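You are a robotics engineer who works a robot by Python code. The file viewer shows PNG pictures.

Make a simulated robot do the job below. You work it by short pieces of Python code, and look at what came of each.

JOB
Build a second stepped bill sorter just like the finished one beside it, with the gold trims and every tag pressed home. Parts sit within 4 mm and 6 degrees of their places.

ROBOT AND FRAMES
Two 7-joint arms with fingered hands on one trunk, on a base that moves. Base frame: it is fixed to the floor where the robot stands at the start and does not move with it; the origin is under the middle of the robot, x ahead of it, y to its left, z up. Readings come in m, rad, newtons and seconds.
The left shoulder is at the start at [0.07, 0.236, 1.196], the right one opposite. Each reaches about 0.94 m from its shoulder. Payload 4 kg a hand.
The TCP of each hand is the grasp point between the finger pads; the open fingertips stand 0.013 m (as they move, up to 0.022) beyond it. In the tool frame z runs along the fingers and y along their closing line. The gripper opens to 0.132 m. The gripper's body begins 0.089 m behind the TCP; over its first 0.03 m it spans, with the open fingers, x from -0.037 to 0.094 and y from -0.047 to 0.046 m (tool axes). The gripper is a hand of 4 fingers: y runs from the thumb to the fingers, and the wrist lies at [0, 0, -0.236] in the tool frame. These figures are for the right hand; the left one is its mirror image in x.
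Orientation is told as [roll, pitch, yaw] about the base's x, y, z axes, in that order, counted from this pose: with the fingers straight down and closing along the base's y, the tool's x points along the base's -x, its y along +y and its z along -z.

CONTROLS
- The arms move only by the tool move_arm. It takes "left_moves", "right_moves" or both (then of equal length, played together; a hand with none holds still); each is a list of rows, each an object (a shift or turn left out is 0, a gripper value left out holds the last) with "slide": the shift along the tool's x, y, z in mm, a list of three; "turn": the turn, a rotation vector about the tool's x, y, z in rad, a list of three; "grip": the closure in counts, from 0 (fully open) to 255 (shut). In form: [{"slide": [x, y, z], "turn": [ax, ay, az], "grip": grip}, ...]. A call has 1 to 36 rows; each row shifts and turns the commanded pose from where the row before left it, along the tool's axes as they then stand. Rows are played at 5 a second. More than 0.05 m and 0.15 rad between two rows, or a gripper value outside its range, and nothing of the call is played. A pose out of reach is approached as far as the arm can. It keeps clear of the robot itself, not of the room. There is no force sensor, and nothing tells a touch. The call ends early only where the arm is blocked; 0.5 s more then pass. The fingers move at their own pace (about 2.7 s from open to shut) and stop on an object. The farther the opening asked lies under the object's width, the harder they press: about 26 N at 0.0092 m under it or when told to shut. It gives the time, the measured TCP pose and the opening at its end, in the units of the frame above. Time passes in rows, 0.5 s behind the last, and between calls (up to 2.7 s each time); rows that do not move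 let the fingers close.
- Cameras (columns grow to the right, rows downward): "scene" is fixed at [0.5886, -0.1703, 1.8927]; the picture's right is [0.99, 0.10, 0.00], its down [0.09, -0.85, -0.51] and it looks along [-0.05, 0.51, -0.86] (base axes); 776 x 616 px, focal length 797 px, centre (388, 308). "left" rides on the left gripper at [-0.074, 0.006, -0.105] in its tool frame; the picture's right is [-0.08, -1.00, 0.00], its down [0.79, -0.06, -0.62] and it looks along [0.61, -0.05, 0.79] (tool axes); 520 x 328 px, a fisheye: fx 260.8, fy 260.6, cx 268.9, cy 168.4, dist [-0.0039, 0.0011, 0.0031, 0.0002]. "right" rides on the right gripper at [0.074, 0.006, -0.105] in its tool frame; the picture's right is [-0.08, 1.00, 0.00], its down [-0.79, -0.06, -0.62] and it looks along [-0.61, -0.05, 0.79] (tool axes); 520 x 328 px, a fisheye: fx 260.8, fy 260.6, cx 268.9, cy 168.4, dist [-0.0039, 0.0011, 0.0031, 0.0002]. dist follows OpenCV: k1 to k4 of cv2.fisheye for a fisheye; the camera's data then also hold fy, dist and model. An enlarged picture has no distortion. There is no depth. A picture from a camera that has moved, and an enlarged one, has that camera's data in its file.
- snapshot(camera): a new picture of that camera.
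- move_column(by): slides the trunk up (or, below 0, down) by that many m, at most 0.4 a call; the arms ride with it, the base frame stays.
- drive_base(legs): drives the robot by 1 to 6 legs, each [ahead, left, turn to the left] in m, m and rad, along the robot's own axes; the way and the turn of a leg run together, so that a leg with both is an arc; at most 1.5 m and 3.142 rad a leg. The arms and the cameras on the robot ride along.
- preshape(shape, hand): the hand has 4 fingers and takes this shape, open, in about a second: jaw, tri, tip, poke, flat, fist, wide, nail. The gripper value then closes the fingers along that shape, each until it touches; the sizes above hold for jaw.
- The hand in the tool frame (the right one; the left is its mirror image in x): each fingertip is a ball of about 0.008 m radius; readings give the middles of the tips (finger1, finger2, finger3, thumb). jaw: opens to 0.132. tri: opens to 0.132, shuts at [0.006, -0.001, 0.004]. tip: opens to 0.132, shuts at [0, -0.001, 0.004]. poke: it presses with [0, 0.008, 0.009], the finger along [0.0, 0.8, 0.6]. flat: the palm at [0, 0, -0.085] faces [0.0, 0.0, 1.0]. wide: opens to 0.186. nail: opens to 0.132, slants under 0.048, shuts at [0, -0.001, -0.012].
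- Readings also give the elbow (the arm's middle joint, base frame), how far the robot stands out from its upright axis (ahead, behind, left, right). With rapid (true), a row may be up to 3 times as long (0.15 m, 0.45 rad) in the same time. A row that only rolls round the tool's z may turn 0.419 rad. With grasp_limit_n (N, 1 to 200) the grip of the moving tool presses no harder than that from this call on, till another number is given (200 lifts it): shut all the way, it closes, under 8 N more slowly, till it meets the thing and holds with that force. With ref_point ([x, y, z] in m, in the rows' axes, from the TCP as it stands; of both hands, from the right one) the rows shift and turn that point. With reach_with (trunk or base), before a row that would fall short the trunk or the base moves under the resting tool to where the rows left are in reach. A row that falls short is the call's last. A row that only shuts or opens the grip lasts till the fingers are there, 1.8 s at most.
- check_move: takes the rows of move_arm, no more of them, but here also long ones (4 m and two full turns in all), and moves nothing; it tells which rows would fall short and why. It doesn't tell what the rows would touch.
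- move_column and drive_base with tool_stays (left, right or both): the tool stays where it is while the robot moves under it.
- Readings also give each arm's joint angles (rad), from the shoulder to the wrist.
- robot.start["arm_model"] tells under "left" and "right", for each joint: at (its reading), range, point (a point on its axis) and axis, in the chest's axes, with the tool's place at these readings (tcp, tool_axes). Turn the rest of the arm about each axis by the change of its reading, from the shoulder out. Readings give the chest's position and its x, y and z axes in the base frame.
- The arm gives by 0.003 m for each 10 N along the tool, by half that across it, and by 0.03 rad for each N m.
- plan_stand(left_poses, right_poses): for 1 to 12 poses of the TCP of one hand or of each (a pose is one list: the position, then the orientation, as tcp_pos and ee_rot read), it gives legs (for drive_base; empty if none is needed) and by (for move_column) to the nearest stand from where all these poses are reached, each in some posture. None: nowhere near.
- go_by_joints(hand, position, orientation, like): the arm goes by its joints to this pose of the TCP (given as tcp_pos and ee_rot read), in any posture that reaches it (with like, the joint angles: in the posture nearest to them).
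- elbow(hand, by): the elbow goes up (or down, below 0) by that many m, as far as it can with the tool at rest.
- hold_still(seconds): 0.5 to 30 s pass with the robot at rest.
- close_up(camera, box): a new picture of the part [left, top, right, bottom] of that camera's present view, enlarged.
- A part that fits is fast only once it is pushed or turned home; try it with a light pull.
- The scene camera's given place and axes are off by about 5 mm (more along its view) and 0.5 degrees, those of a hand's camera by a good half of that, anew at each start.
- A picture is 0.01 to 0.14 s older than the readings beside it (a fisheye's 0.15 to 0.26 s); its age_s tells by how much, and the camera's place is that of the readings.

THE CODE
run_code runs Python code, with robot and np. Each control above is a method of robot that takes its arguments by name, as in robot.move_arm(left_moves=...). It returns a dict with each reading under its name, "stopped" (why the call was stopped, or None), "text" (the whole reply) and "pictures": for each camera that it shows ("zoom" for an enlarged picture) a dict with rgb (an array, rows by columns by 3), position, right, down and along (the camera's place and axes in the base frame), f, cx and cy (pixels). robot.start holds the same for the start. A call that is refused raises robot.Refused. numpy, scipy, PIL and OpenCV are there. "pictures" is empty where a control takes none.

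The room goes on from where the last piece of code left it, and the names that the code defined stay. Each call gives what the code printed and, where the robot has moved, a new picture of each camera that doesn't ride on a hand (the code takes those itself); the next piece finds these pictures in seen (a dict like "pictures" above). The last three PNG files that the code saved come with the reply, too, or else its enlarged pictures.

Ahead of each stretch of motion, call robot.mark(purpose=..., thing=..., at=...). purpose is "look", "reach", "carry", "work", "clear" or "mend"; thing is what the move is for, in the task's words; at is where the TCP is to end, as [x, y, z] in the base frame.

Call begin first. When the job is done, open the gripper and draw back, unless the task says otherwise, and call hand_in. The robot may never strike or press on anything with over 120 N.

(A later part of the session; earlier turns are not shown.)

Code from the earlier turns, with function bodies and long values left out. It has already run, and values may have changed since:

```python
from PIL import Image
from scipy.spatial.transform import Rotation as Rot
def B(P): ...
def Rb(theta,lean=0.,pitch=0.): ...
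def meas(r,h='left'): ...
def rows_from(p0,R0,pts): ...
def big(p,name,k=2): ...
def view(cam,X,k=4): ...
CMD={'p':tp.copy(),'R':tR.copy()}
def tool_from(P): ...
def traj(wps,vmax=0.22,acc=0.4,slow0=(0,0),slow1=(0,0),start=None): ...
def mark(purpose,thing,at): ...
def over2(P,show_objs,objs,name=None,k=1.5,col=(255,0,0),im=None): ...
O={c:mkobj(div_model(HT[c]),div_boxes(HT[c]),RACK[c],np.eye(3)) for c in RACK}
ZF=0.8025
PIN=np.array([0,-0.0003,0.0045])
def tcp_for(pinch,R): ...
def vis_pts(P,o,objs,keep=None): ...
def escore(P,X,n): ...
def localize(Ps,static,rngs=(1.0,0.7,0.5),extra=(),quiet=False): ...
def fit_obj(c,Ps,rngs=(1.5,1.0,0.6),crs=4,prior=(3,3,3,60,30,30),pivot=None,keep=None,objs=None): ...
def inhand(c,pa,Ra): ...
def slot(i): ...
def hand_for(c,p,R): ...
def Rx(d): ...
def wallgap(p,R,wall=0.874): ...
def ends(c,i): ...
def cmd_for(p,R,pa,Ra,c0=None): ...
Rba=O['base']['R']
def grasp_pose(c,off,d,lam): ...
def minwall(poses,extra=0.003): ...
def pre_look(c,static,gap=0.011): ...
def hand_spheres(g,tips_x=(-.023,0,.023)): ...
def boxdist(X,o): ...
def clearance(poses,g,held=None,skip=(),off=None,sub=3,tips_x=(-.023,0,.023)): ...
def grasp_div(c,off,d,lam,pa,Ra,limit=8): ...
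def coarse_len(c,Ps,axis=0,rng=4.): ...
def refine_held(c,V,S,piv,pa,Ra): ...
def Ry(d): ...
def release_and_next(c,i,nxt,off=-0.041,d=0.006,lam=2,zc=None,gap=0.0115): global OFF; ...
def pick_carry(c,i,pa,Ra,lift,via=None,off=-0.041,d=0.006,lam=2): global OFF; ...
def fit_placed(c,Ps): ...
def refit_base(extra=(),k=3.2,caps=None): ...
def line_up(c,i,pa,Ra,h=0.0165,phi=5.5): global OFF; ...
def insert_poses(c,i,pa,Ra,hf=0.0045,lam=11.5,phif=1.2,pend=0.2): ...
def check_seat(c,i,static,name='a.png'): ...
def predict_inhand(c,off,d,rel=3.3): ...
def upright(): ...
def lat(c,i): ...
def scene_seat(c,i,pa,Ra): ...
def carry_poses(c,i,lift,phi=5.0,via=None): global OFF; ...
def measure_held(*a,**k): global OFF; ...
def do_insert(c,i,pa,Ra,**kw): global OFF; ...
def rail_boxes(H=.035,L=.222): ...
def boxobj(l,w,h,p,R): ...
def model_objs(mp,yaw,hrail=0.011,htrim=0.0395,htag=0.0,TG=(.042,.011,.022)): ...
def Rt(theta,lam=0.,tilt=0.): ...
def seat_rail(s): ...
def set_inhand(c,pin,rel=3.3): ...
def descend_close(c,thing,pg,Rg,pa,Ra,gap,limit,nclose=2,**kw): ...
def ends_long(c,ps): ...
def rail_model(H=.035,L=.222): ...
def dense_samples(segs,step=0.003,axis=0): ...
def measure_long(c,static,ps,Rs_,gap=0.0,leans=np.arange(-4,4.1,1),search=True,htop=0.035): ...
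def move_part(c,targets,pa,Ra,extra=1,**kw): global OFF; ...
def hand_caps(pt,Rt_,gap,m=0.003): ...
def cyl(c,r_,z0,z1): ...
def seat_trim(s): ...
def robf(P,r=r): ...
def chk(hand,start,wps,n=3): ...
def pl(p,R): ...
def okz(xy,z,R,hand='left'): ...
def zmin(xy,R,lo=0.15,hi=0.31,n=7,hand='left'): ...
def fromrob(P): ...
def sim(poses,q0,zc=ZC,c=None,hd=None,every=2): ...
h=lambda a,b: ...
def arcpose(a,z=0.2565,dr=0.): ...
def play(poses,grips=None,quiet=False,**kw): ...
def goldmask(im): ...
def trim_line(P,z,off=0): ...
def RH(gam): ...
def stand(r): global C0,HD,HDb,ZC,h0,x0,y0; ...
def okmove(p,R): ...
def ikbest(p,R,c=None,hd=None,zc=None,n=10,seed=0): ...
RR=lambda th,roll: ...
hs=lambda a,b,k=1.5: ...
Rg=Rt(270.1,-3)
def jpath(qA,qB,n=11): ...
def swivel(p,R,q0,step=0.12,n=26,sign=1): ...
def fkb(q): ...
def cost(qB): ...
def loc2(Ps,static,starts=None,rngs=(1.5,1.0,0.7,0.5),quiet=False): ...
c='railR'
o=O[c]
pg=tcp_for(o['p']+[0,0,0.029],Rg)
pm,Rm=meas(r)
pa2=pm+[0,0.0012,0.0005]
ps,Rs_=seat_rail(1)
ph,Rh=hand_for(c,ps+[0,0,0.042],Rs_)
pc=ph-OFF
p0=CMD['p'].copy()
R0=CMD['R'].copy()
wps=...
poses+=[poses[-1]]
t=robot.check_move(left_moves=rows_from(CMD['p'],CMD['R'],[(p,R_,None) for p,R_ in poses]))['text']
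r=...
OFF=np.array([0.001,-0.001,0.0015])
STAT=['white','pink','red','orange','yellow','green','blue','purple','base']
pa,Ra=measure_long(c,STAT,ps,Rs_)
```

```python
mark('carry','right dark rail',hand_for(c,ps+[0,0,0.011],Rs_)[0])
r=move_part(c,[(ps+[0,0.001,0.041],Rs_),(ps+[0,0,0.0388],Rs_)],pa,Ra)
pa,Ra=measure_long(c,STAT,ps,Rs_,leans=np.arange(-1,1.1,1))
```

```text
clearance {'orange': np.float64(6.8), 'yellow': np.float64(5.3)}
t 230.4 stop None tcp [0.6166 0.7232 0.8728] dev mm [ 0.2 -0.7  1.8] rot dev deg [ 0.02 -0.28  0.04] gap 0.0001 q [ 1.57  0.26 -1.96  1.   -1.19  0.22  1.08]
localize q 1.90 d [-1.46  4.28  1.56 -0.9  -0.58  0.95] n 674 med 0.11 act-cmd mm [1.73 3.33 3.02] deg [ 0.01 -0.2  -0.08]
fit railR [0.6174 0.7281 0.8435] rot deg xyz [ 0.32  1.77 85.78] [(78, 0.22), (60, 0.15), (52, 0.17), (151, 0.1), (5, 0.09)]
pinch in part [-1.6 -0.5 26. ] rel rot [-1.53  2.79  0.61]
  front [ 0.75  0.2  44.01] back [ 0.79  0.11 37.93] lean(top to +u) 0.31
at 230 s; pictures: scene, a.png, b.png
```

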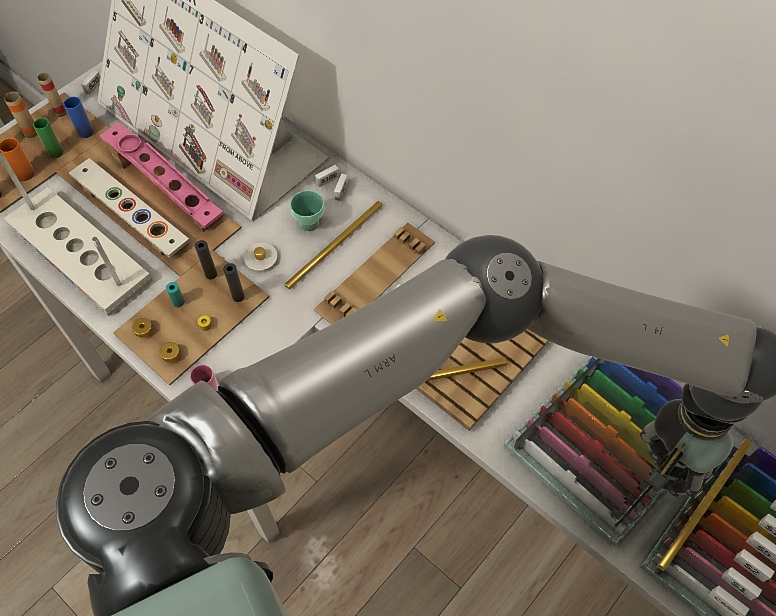

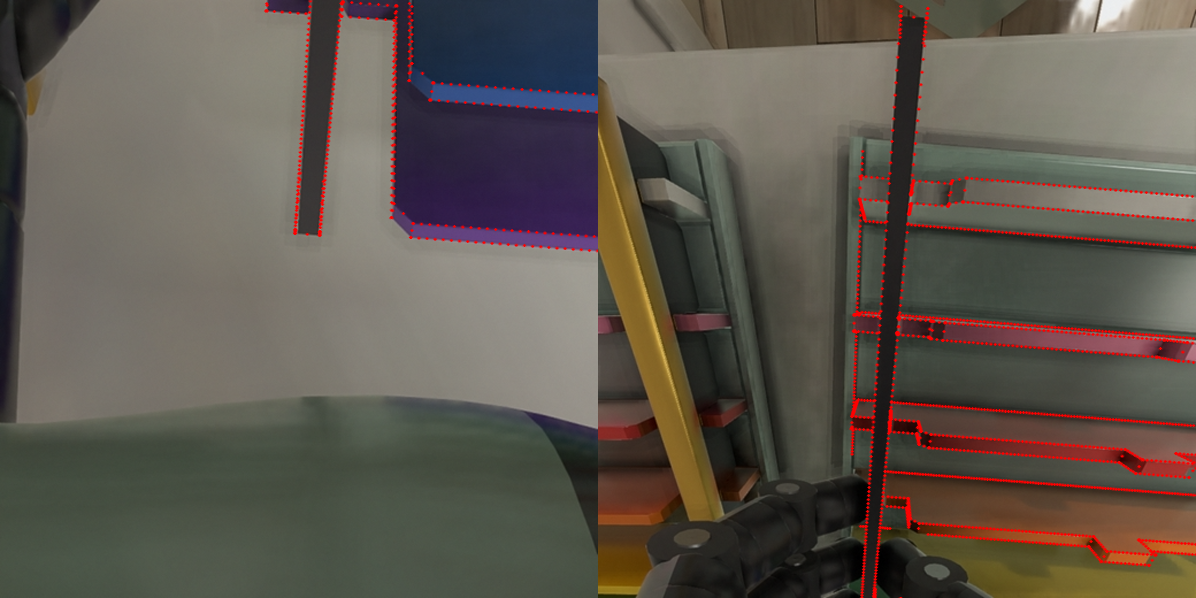

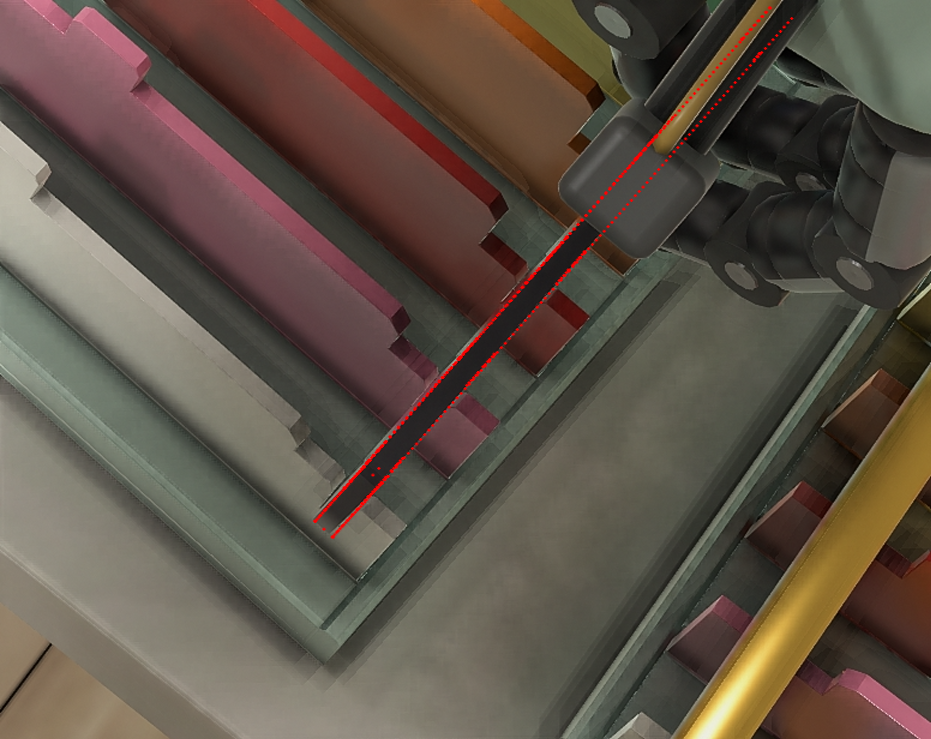

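```python
def refit_long(c,static,ps,gap=0.0,htop=0.035,rngs=(0.8,0.5),prior=(1,1,1,15,5,8),scene=True,show=True,ends=True):
    o=O[c]; piv=o['piv']; o['p']=CMD['p']+OFF+CMD['R']@o['hp']; o['R']=CMD['R']@o['hR']
    L_=o['boxes'][0][1][0] if c.startswith('trim') else .111
    E=[o['p']+o['R']@[s*L_,0,htop] for s in (-1,1)]; E.sort(key=lambda e:(CMD['R'].T@e)[0])
    V=[view('left',X,k) for X,k in [(CMD['p']+CMD['R']@[0.03,0,0.0],2.2),(CMD['p']+CMD['R']@[-0.07,0,0.03],1.7),(E[1],5)]]
    for P in V: P['caps']=hand_caps(*tool_from(P),gap,0.001)
    pa,Ra=localize(V,static); o['p']=pa+Ra@o['hp']; o['R']=Ra@o['hR']
    S6=[view('scene',o['p']+Rba@[0,s*0.07,0.01],6) for s in (-1,1)] if scene else []
    for P in S6: P['caps']=hand_caps(pa,Ra,gap,0.003)
    fit_obj(c,V+S6,rngs=rngs,crs=0,pivot=piv,prior=prior); inhand(c,pa,Ra); ends_long(c,ps)
    so=[o]+[O[s] for s in static]
    if show:
        a=over2(V[2],so,O.values(),k=1.15); b=over2(V[1],so,O.values(),k=1.15); Image.fromarray(np.hstack([a,b])).save('a.png')
        if scene: over2(S6[0],[o],O.values(),'b.png',k=1.2)
    globals()['VV']=V; globals()['SS']=S6
    return pa,Ra
OFF=pa-CMD['p']
Rrel=Rot.from_euler('xyz',[0.13,2.15,0.79],degrees=True).as_matrix(); Rn_=Rrel@(Ra@Rb(180).T)
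o['hR']=Ra.T@Rn_; o['hp']=PIN-o['hR']@np.array([-0.0009,-0.0004,0.0288])
pa,Ra=refit_long(c,STAT,ps)
```

```text
localize q 1.90 d [-1.43  4.28  1.55 -0.85 -0.83  1.14] n 714 med 0.11 act-cmd mm [1.73 3.31 3.02] deg [ 0.01 -0.2  -0.1 ]
fit railR [0.6175 0.7287 0.8404] rot deg xyz [ 0.2   0.05 85.81] [(76, 0.2), (50, 0.17), (55, 0.15), (163, 0.07), (4, 0.21)]
pinch in part [-1.4 -0.5 29.1] rel rot [0.19 2.53 0.74]
  front [ 0.81  0.75 37.95] back [ 0.76  0.73 37.81] lean(top to +u) 0.20
at 230 s; pictures: a.png, b.png
```

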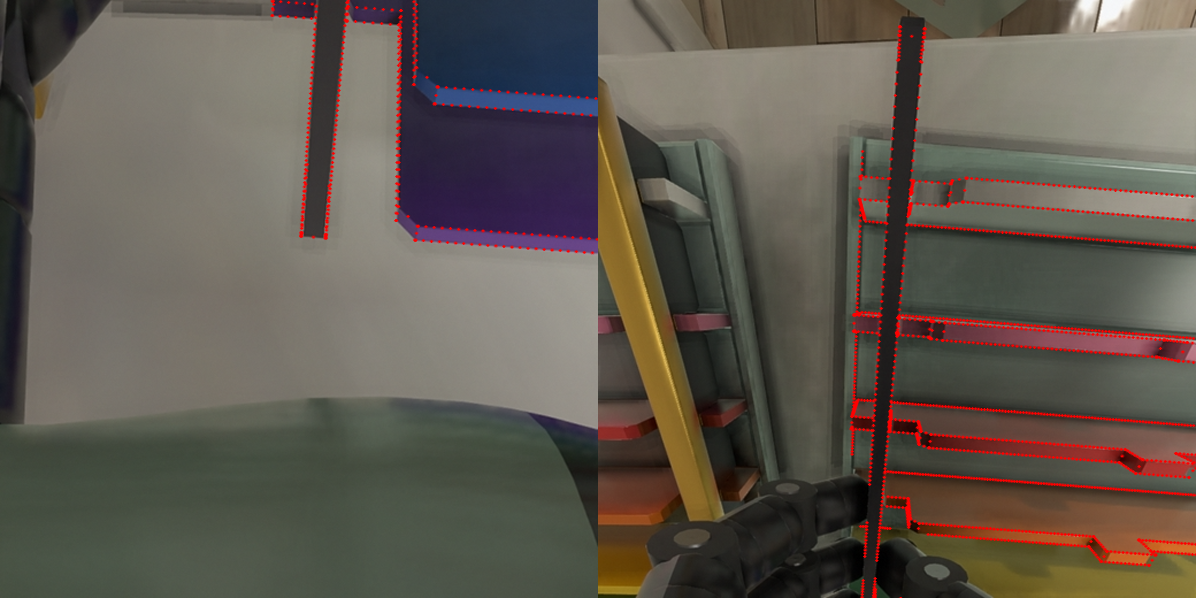

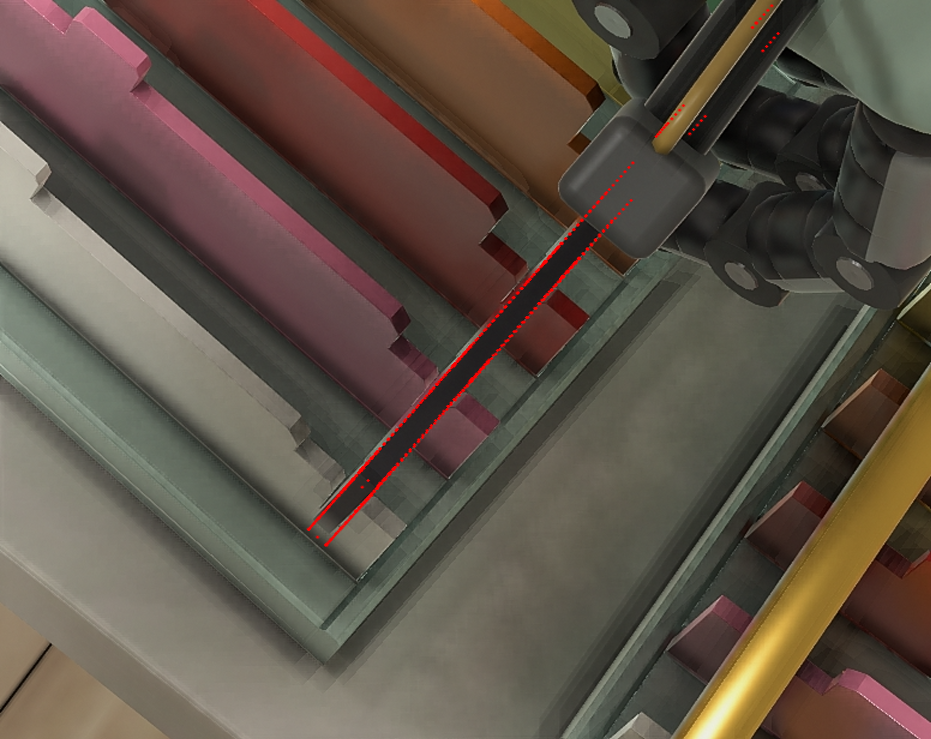

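```python
tgt=lambda z,du=0.0001,dv=0.:(ps+Rba@[du,dv,z],Rs_)
r=move_part(c,[tgt(0.037),tgt(0.033),tgt(0.029),tgt(0.0262)],pa,Ra)
pa,Ra=refit_long(c,STAT,ps)
```

```text
clearance {'orange': np.float64(1.2), 'yellow': np.float64(3.5)}
t 232.4 stop None tcp [0.6149 0.7222 0.862 ] dev mm [-0.6 -1.   2.7] rot dev deg [-0.02 -0.13 -0.17] gap 0.0001 q [ 1.54  0.26 -1.96  1.   -1.18  0.21  1.08]
localize q 1.86 d [-1.43  5.81  3.14 -1.23 -0.38  1.34] n 548 med 0.17 act-cmd mm [1.42 3.03 4.21] deg [ 0.07 -0.12 -0.08]
fit railR [0.6165 0.7281 0.8298] rot deg xyz [-0.46 -0.01 85.81] [(135, 0.11), (85, 0.09), (86, 0.1), (122, 0.07), (3, 0.21)]
pinch in part [-1.8 -0.7 29.2] rel rot [0.1  1.98 0.74]
  front [-0.13  0.1  27.25] back [-0.18  0.07 27.32] lean(top to +u) -0.47
at 232 s; pictures: scene, a.png, b.png
```

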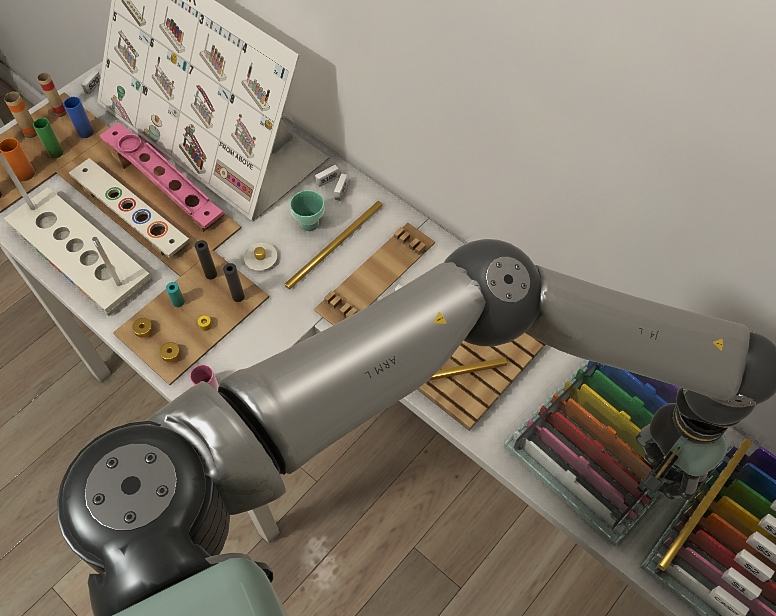

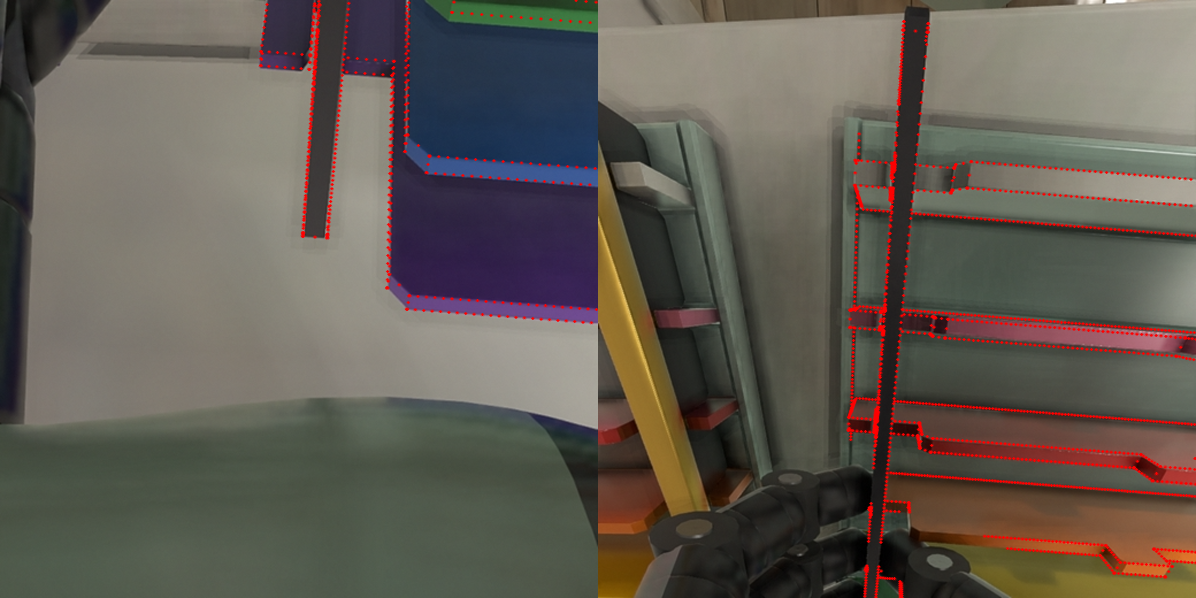

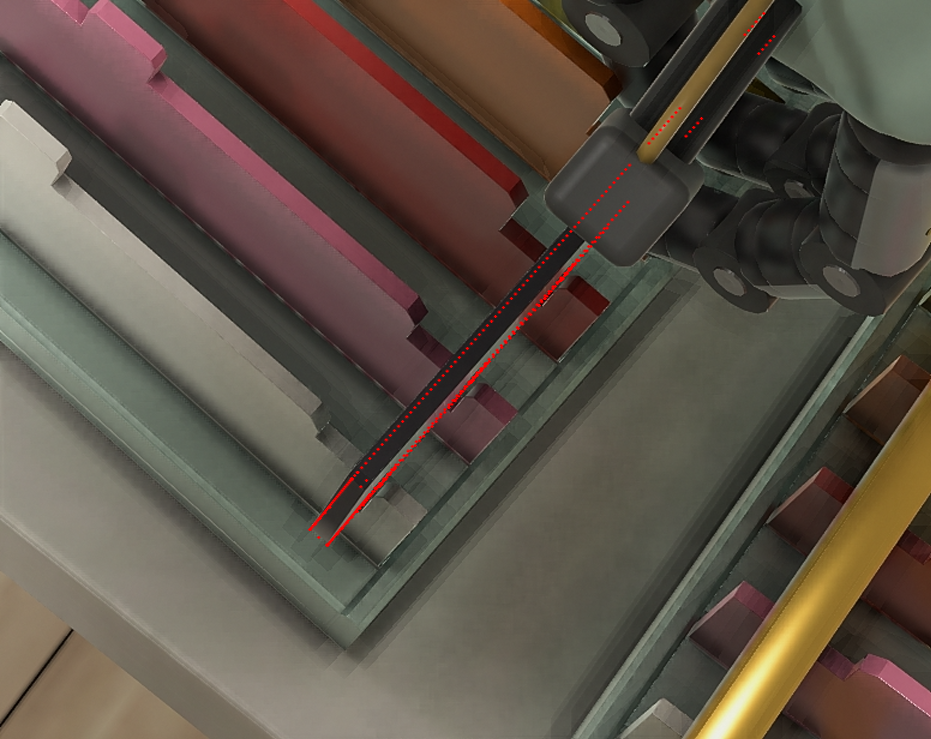

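```python
pa,Ra=refit_long(c,STAT,ps,rngs=(1.5,1.0,0.5),prior=(2,2,2,60,8,8))
S=view('scene',O['pink']['p']+Rba@[0.08,0,0.035],6); im=over2(S,[O[k] for k in ('white','pink','red','railR')],O.values(),k=2.4); Image.fromarray(im[200:1250,400:1500]).save('b.png')
P=view('left',O['pink']['p']+Rba@[0.084,-0.012,0.037],3.5); P['d']=VV[0]['d']; over2(P,[O[k] for k in ('white','pink','red','railR')],O.values(),'c.png',k=2)
```

```text
localize q 1.87 d [-1.47  5.85  3.14 -1.1  -0.2   1.03] n 543 med 0.17 act-cmd mm [1.44 3.05 4.23] deg [ 0.06 -0.12 -0.06]
fit railR [0.6166 0.7282 0.8297] rot deg xyz [-0.63 -0.04 85.83] [(127, 0.07), (111, 0.09), (83, 0.08), (119, 0.08), (3, 0.14)]
pinch in part [-1.9 -0.7 29.3] rel rot [0.12 1.82 0.74]
  front [-0.03  0.21 27.11] back [-0.17  0.16 27.28] lean(top to +u) -0.63
at 232 s; pictures: a.png, b.png, c.png
```

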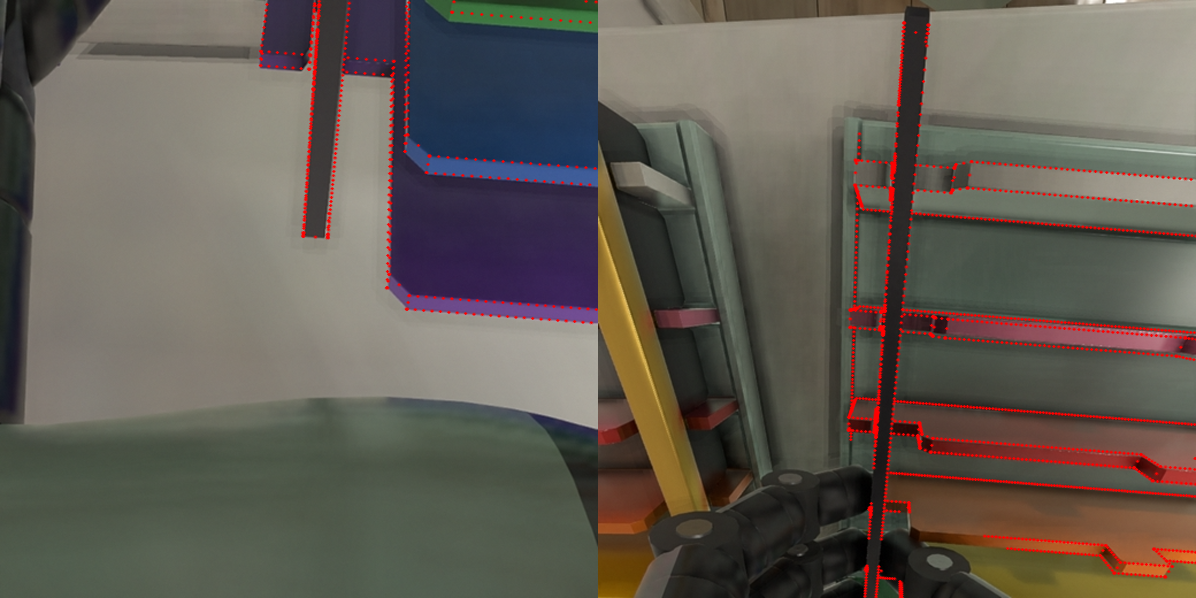

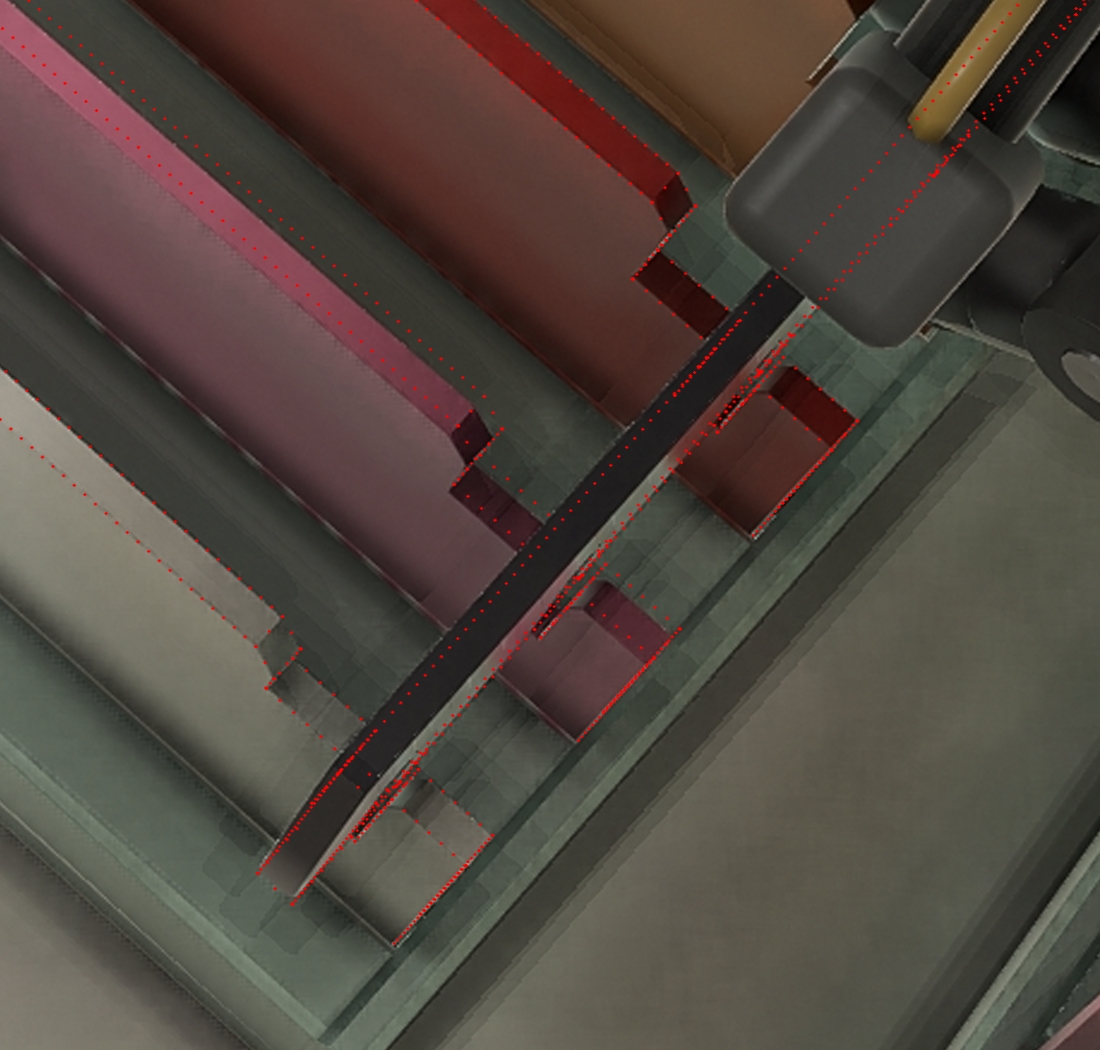

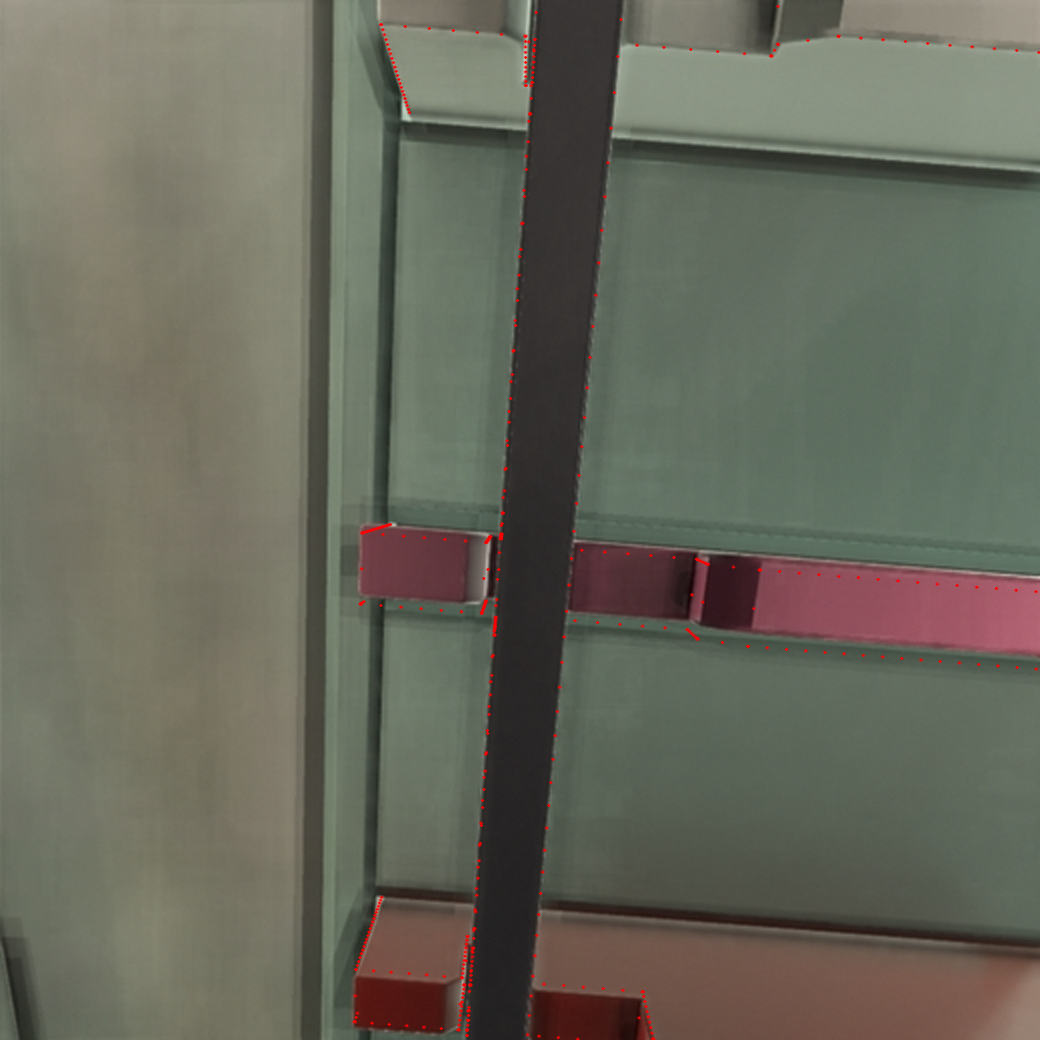

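```python
r=move_part(c,[tgt(z,0.0007,0.0002) for z in (0.026,0.0235,0.021,0.018,0.015,0.0135)],pa,Ra)
pa,Ra=refit_long(c,STAT,ps,rngs=(1.5,1.0,0.5),prior=(2,2,2,60,8,8))
```

```text
clearance {'orange': np.float64(0.6), 'yellow': np.float64(-0.4)}
t 233.8 stop None tcp [0.6176 0.7222 0.8543] dev mm [ 1.  -1.   8.7] rot dev deg [ 0.46 -0.45 -0.02] gap 0.0007 q [ 1.53  0.24 -1.97  0.97 -1.17  0.2   1.07]
localize q 1.81 d [-0.15  4.17  2.39  0.17 -0.57  1.46] n 691 med 0.11 act-cmd mm [2.09 3.2  9.78] deg [ 0.49 -0.35 -0.19]
fit railR [0.6183 0.7286 0.8204] rot deg xyz [-0.27 -0.49 86.02] [(81, 0.11), (93, 0.12), (56, 0.12), (103, 0.09), (3, 0.01)]
pinch in part [-1.9 -0.7 30.5] rel rot [0.16 1.74 1.12]
  front [ 1.95  0.78 17.05] back [ 1.18  0.71 18.74] lean(top to +u) -0.27
at 234 s; pictures: scene, a.png, b.png
```

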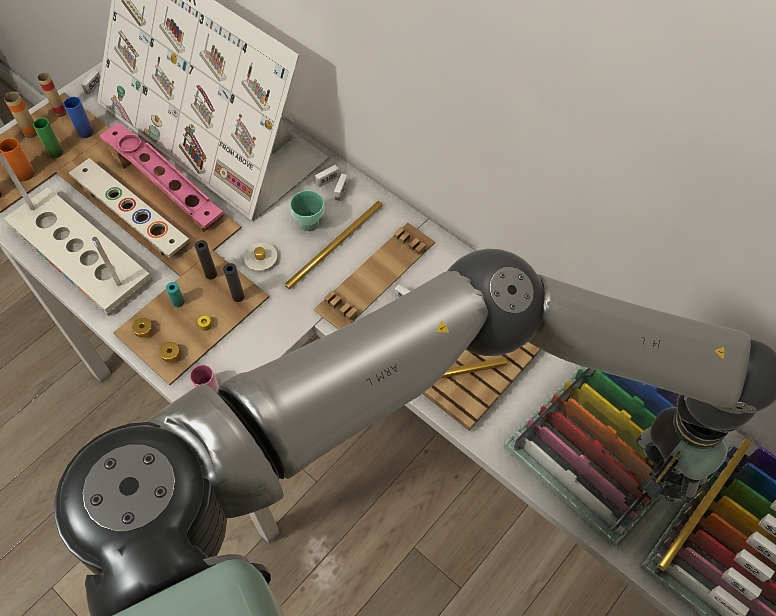

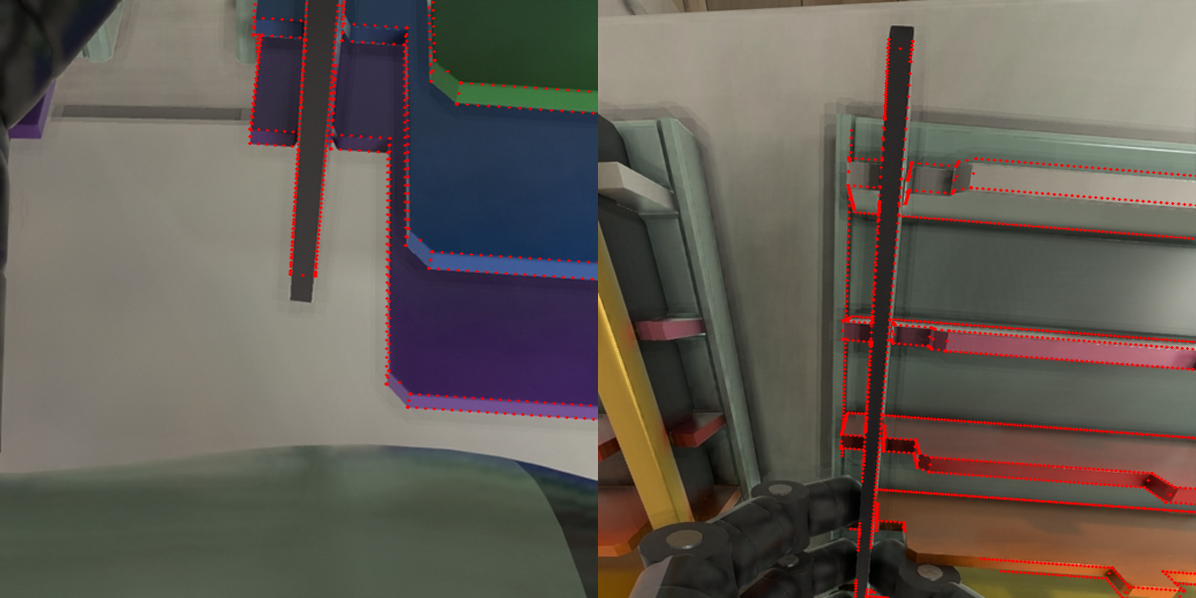

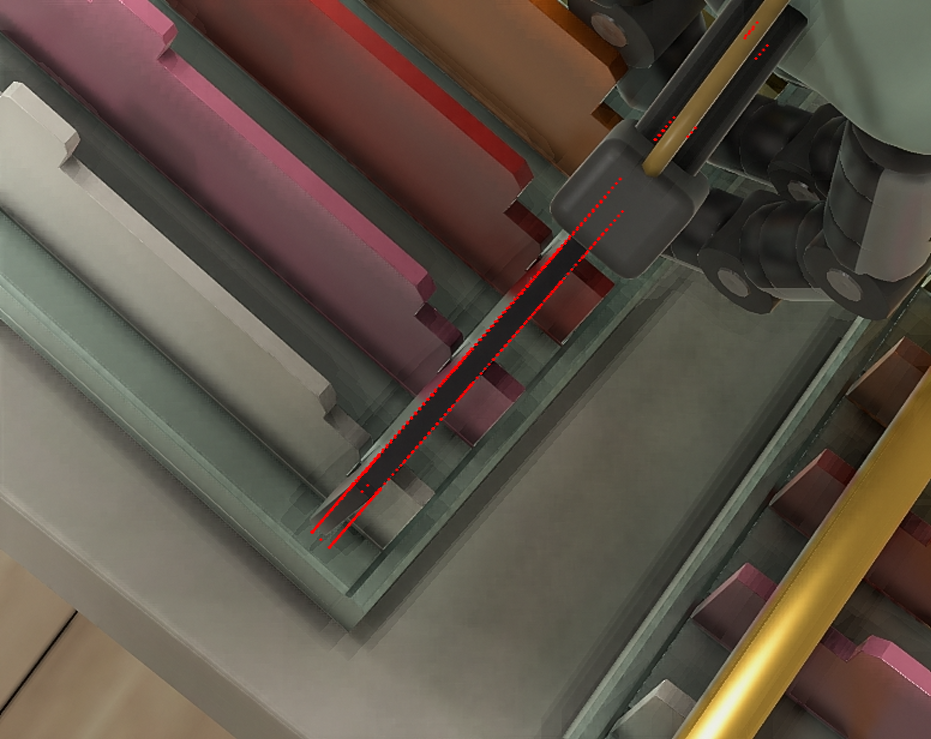

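```python
p0=CMD['p'].copy(); R0=CMD['R'].copy()
mark('mend','right dark rail',p0+[0,0,0.009])
r=play([(p0+[-0.0004,0,0.005],R0),(p0+[-0.0008,0,0.0095],R0),(p0+[-0.0008,0,0.0095],R0)])
OFF=np.array([0.0015,0.003,0.004])
def ends_meas(c,static,ps,htop=0.035,L_=0.111,gap=0.0):
    o=O[c]; o['p']=CMD['p']+OFF+CMD['R']@o['hp']; o['R']=CMD['R']@o['hR']
    E=[o['p']+o['R']@[s*L_,0,htop] for s in (-1,1)]; E.sort(key=lambda e:(CMD['R'].T@e)[0])
    V=[view('left',X,k) for X,k in [(CMD['p']+CMD['R']@[0.03,0,0.0],2.2),(CMD['p']+CMD['R']@[-0.07,0,0.03],1.7),(E[1],5)]]
    for P in V: P['caps']=hand_caps(*tool_from(P),gap,0.001)
    pa,Ra=localize(V,static); o['p']=pa+Ra@o['hp']; o['R']=Ra@o['hR']
    S=view('scene',o['p']+Rba@[0,-0.09,0.01],6); S['caps']=[]
    return pa,Ra,V,S
pa,Ra,V,S=ends_meas(c,STAT,ps)
Image.fromarray(np.hstack([over2(V[2],[O[k] for k in STAT],O.values(),k=1.2),over2(V[1],[O[k] for k in STAT],O.values(),k=1.2)])).save('a.png')
Image.fromarray(over2(S,[O[k] for k in STAT],O.values(),k=2.4)[300:1300,400:1500]).save('b.png')
```

```text
t 234.5 stop None tcp [0.615  0.7212 0.8564] dev mm [-0.8 -2.   1.3] rot dev deg [ 0.08 -0.19 -0.02] gap 0.0001 q [ 1.54  0.25 -1.96  0.98 -1.18  0.2   1.08]
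localize q 1.94 d [-1.64  4.54  3.31 -2.19 -1.7   2.65] n 725 med 0.15 act-cmd mm [1.73 3.16 2.13] deg [-0.01 -0.12 -0.16]
at 235 s; pictures: scene, a.png, b.png
```

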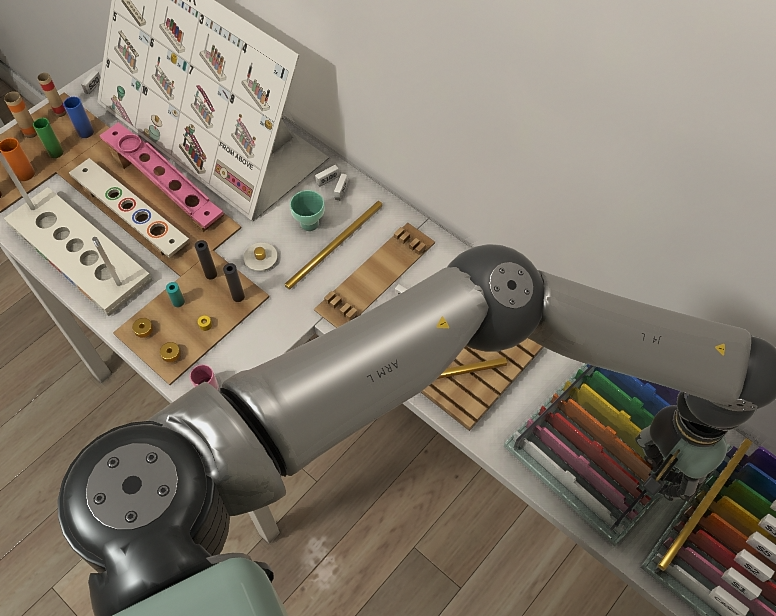

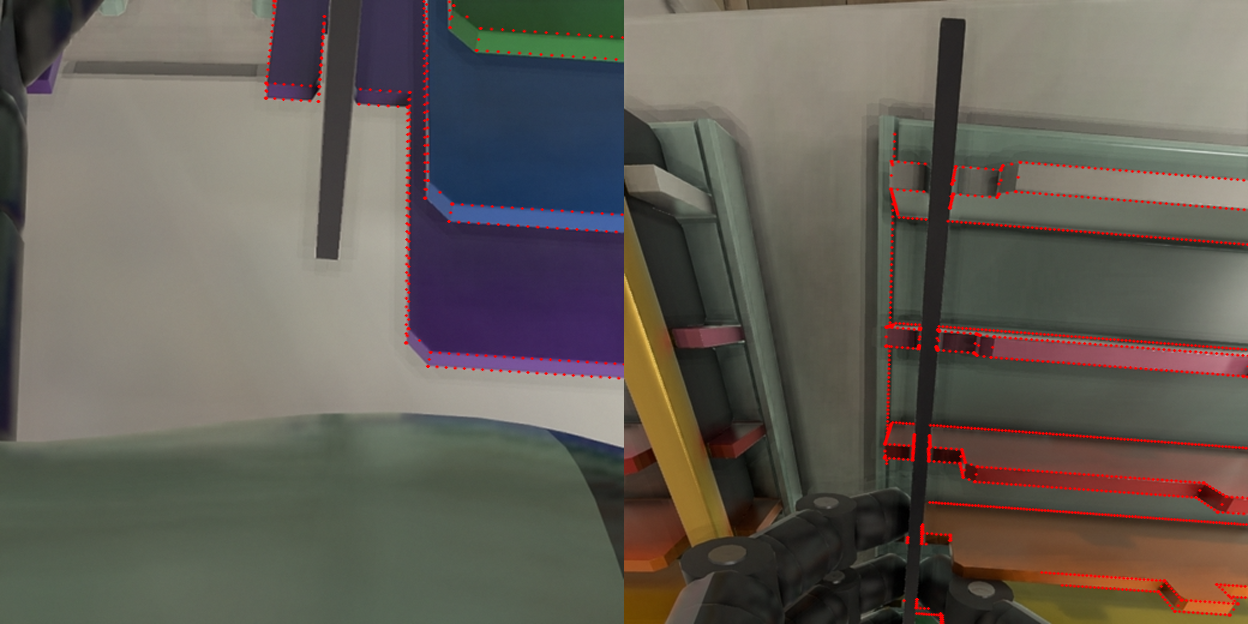

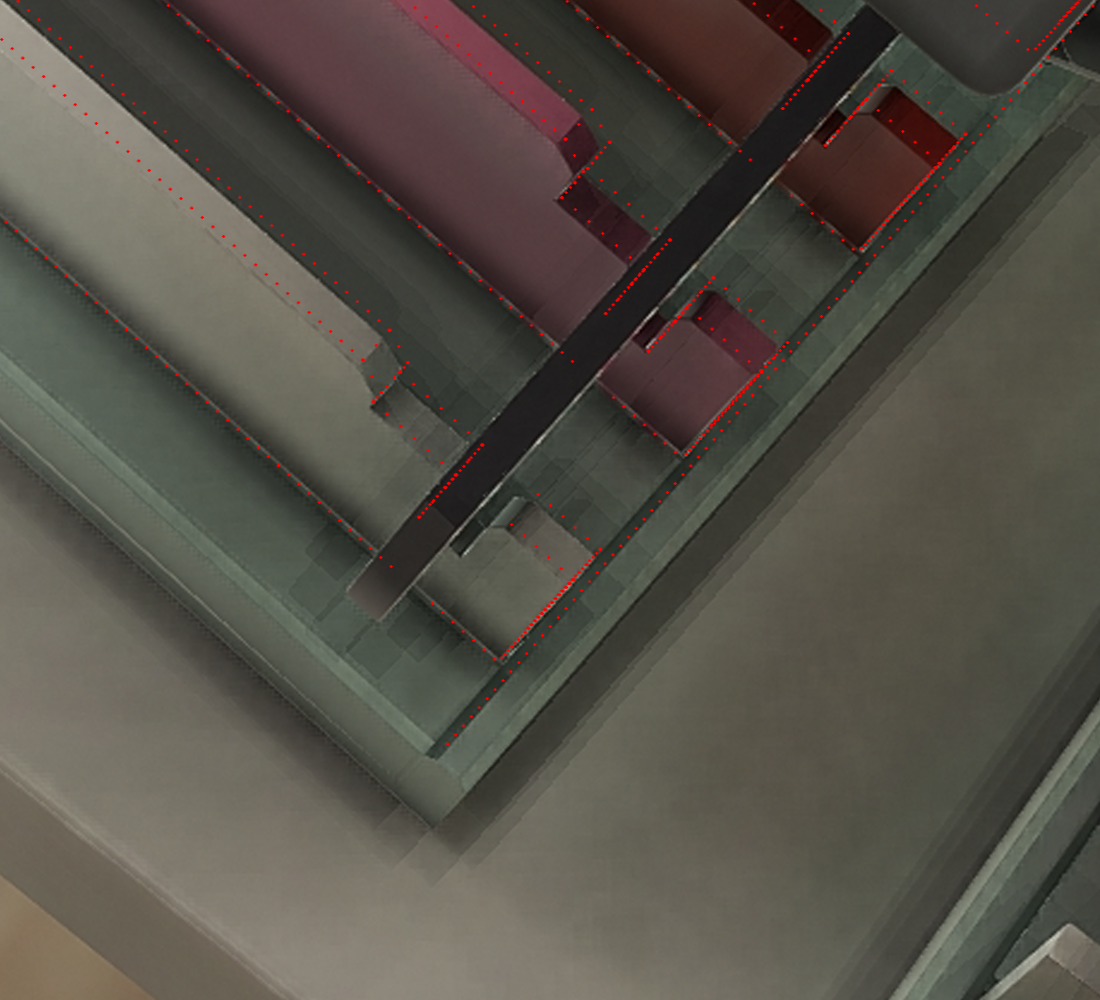

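```python
def quick_fit(c,V,S,pa,Ra,ps,leans=np.arange(-3,3.1,0.5),yaws=np.arange(-1,1.01,0.25),rng=2.0):
    o=O[c]; objs=list(O.values()); R0=o['R'].copy(); c0=o['p']+R0@o['piv']; best=(-1,)
    a=np.arange(-rng,rng+.01,0.25)*1e-3; T_=a[:,None]*R0[:,1]
    L=[(P,)+vis_pts(P,o,objs)[1:] for P in V+[S]]
    for le in leans:
        for yw in yaws:
            R=R0@Rot.from_euler('xz',[le,yw],degrees=True).as_matrix(); p=c0-R@o['piv']
            sc=sum(escore(P,(Xl@R.T+p)[None]+T_[:,None],n) for P,n,Xl in L if len(Xl))
            if sc.max()>best[0]: best=(sc.max(),p+T_[sc.argmax()],R)
    o['p'],o['R']=best[1:]
    fit_obj(c,V+[S],rngs=(0.6,0.4),crs=0,pivot=o['piv'],prior=(1,1,1,30,5,8)); inhand(c,pa,Ra); return ends_long(c,ps)
S['caps']=hand_caps(pa,Ra,0,0.003)
quick_fit(c,V,S,pa,Ra,ps)
Image.fromarray(np.hstack([over2(V[2],[O[c]],O.values(),k=1.2),over2(V[1],[O[c]],O.values(),k=1.2)])).save('a.png')
Image.fromarray(over2(S,[O[c]],O.values(),k=2.4)[300:1100,600:1400]).save('b.png')
P=view('left',O['purple']['p']+Rba@[0.084,-0.02,0.037],6); big(P,'c.png')
```

```text
fit railR [0.6168 0.7286 0.8221] rot deg xyz [-0.22  0.02 86.04] [(104, 0.09), (108, 0.06), (68, 0.07), (47, 0.11)]
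pinch in part [-2.2 -0.9 30.7] rel rot [0.16 1.6  1.1 ]
  front [ 0.57  0.65 19.6 ] back [-0.26  0.58 19.54] lean(top to +u) -0.22
at 235 s; pictures: a.png, b.png, c.png
```

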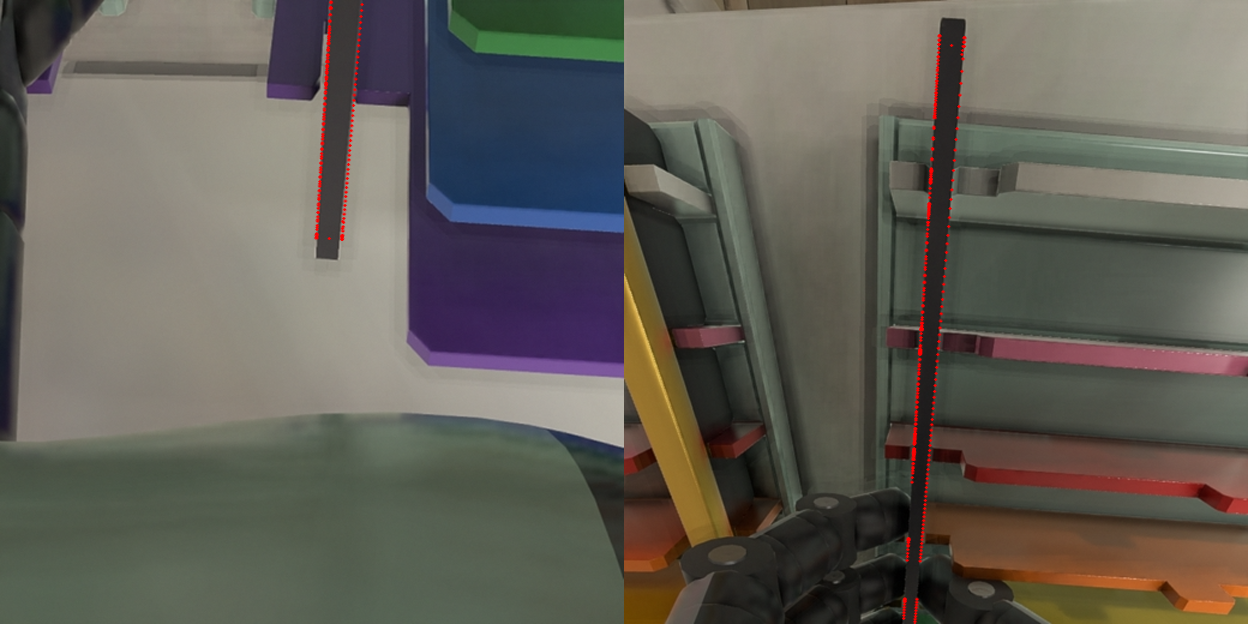

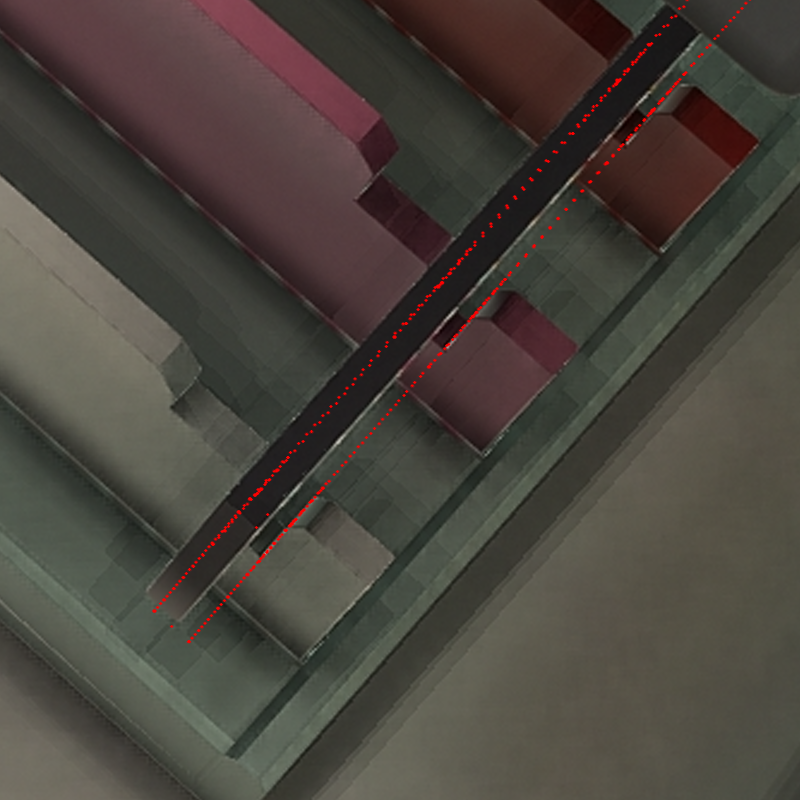

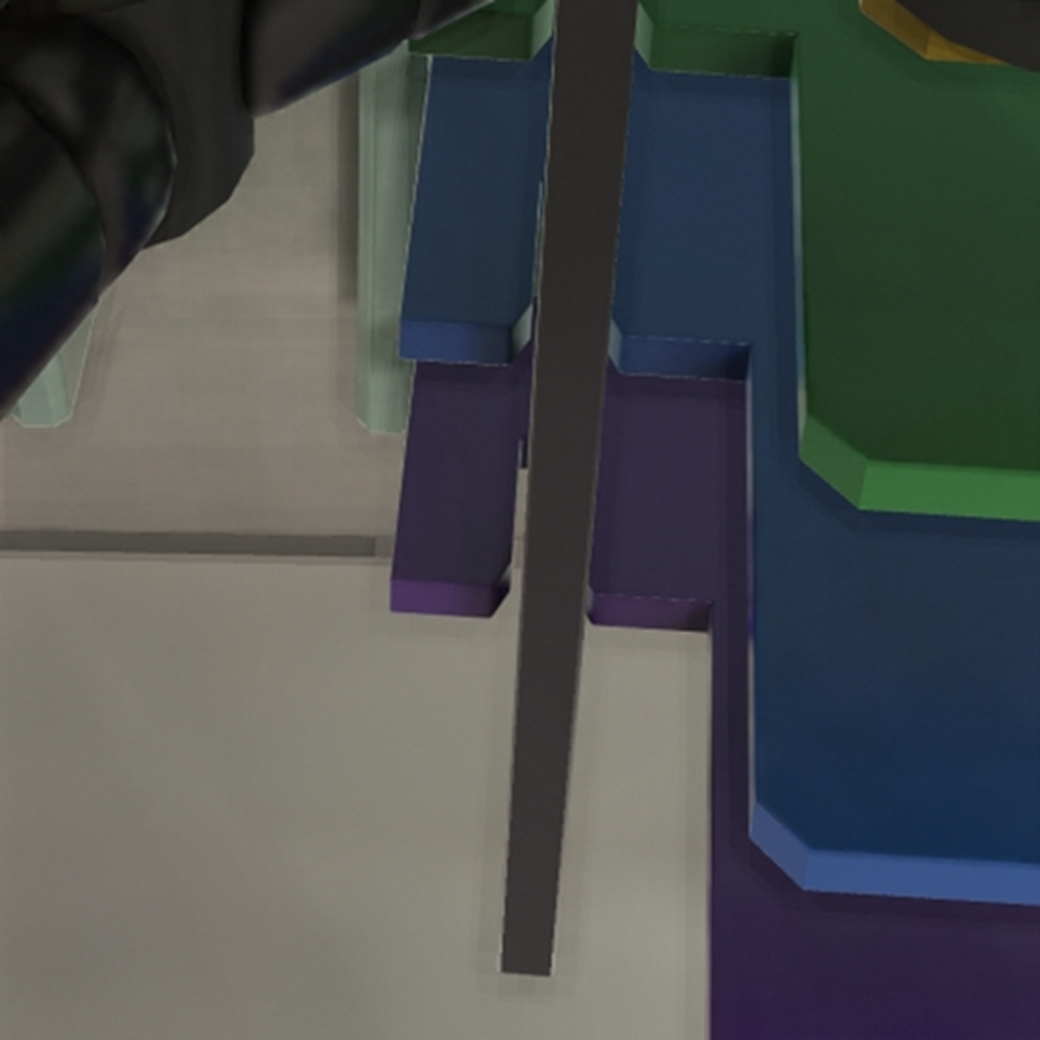

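```python
p0=CMD['p'].copy()+Rba@[0.0004,0.0004,0]; R0=CMD['R'].copy()
offs=[(0.5,0.3,-1.5),(1.0,0.8,-3),(0.2,1.3,-4),(-0.9,0.7,-4.5),(-1.0,-0.5,-5),(0,-1.2,-5.3),(1.0,-0.6,-5.6),(0.6,0.3,-6),(0,0.2,-6),(0,0.2,-6)]
mark('work','right dark rail',p0-[0,0,0.006])
r=play([(p0+Rba@(np.array(d)*1e-3),R0) for d in offs])
def look_rail(tag='a'):
    pa,Ra,V,S=ends_meas(c,STAT,ps)
    o=O[c]; print('hand z-based rail bottom',(o['p'][2]-ZF)*1e3)
    Image.fromarray(np.hstack([over2(V[2],[O[c]],O.values(),k=1.2),over2(V[1],[O[c]],O.values(),k=1.2)])).save('a.png')
    Image.fromarray(over2(S,[O[k] for k in STAT],O.values(),k=2.4)[300:1100,600:1400]).save('b.png'); return pa,Ra,V,S
O[c]['hp']=O[c]['hp']-[0,0,0.0037]; O[c]['piv']=np.array([0,0,0.027])
pa,Ra,V,S=look_rail()
```

```text
t 236.6 stop None tcp [0.6182 0.7225 0.8559] dev mm [ 1.9 -1.3  6.8] rot dev deg [ 0.36 -0.27 -0.07] gap 0.0001 q [ 1.54  0.23 -2.    0.97 -1.16  0.22  1.08]
localize q 2.04 d [-0.65  4.68  0.51  0.51 -0.71  1.66] n 729 med 0.18 act-cmd mm [1.52 2.71 7.39] deg [ 0.21 -0.21 -0.26]
hand z-based rail bottom 22.537172386075444
at 237 s; pictures: scene, a.png, b.png
```

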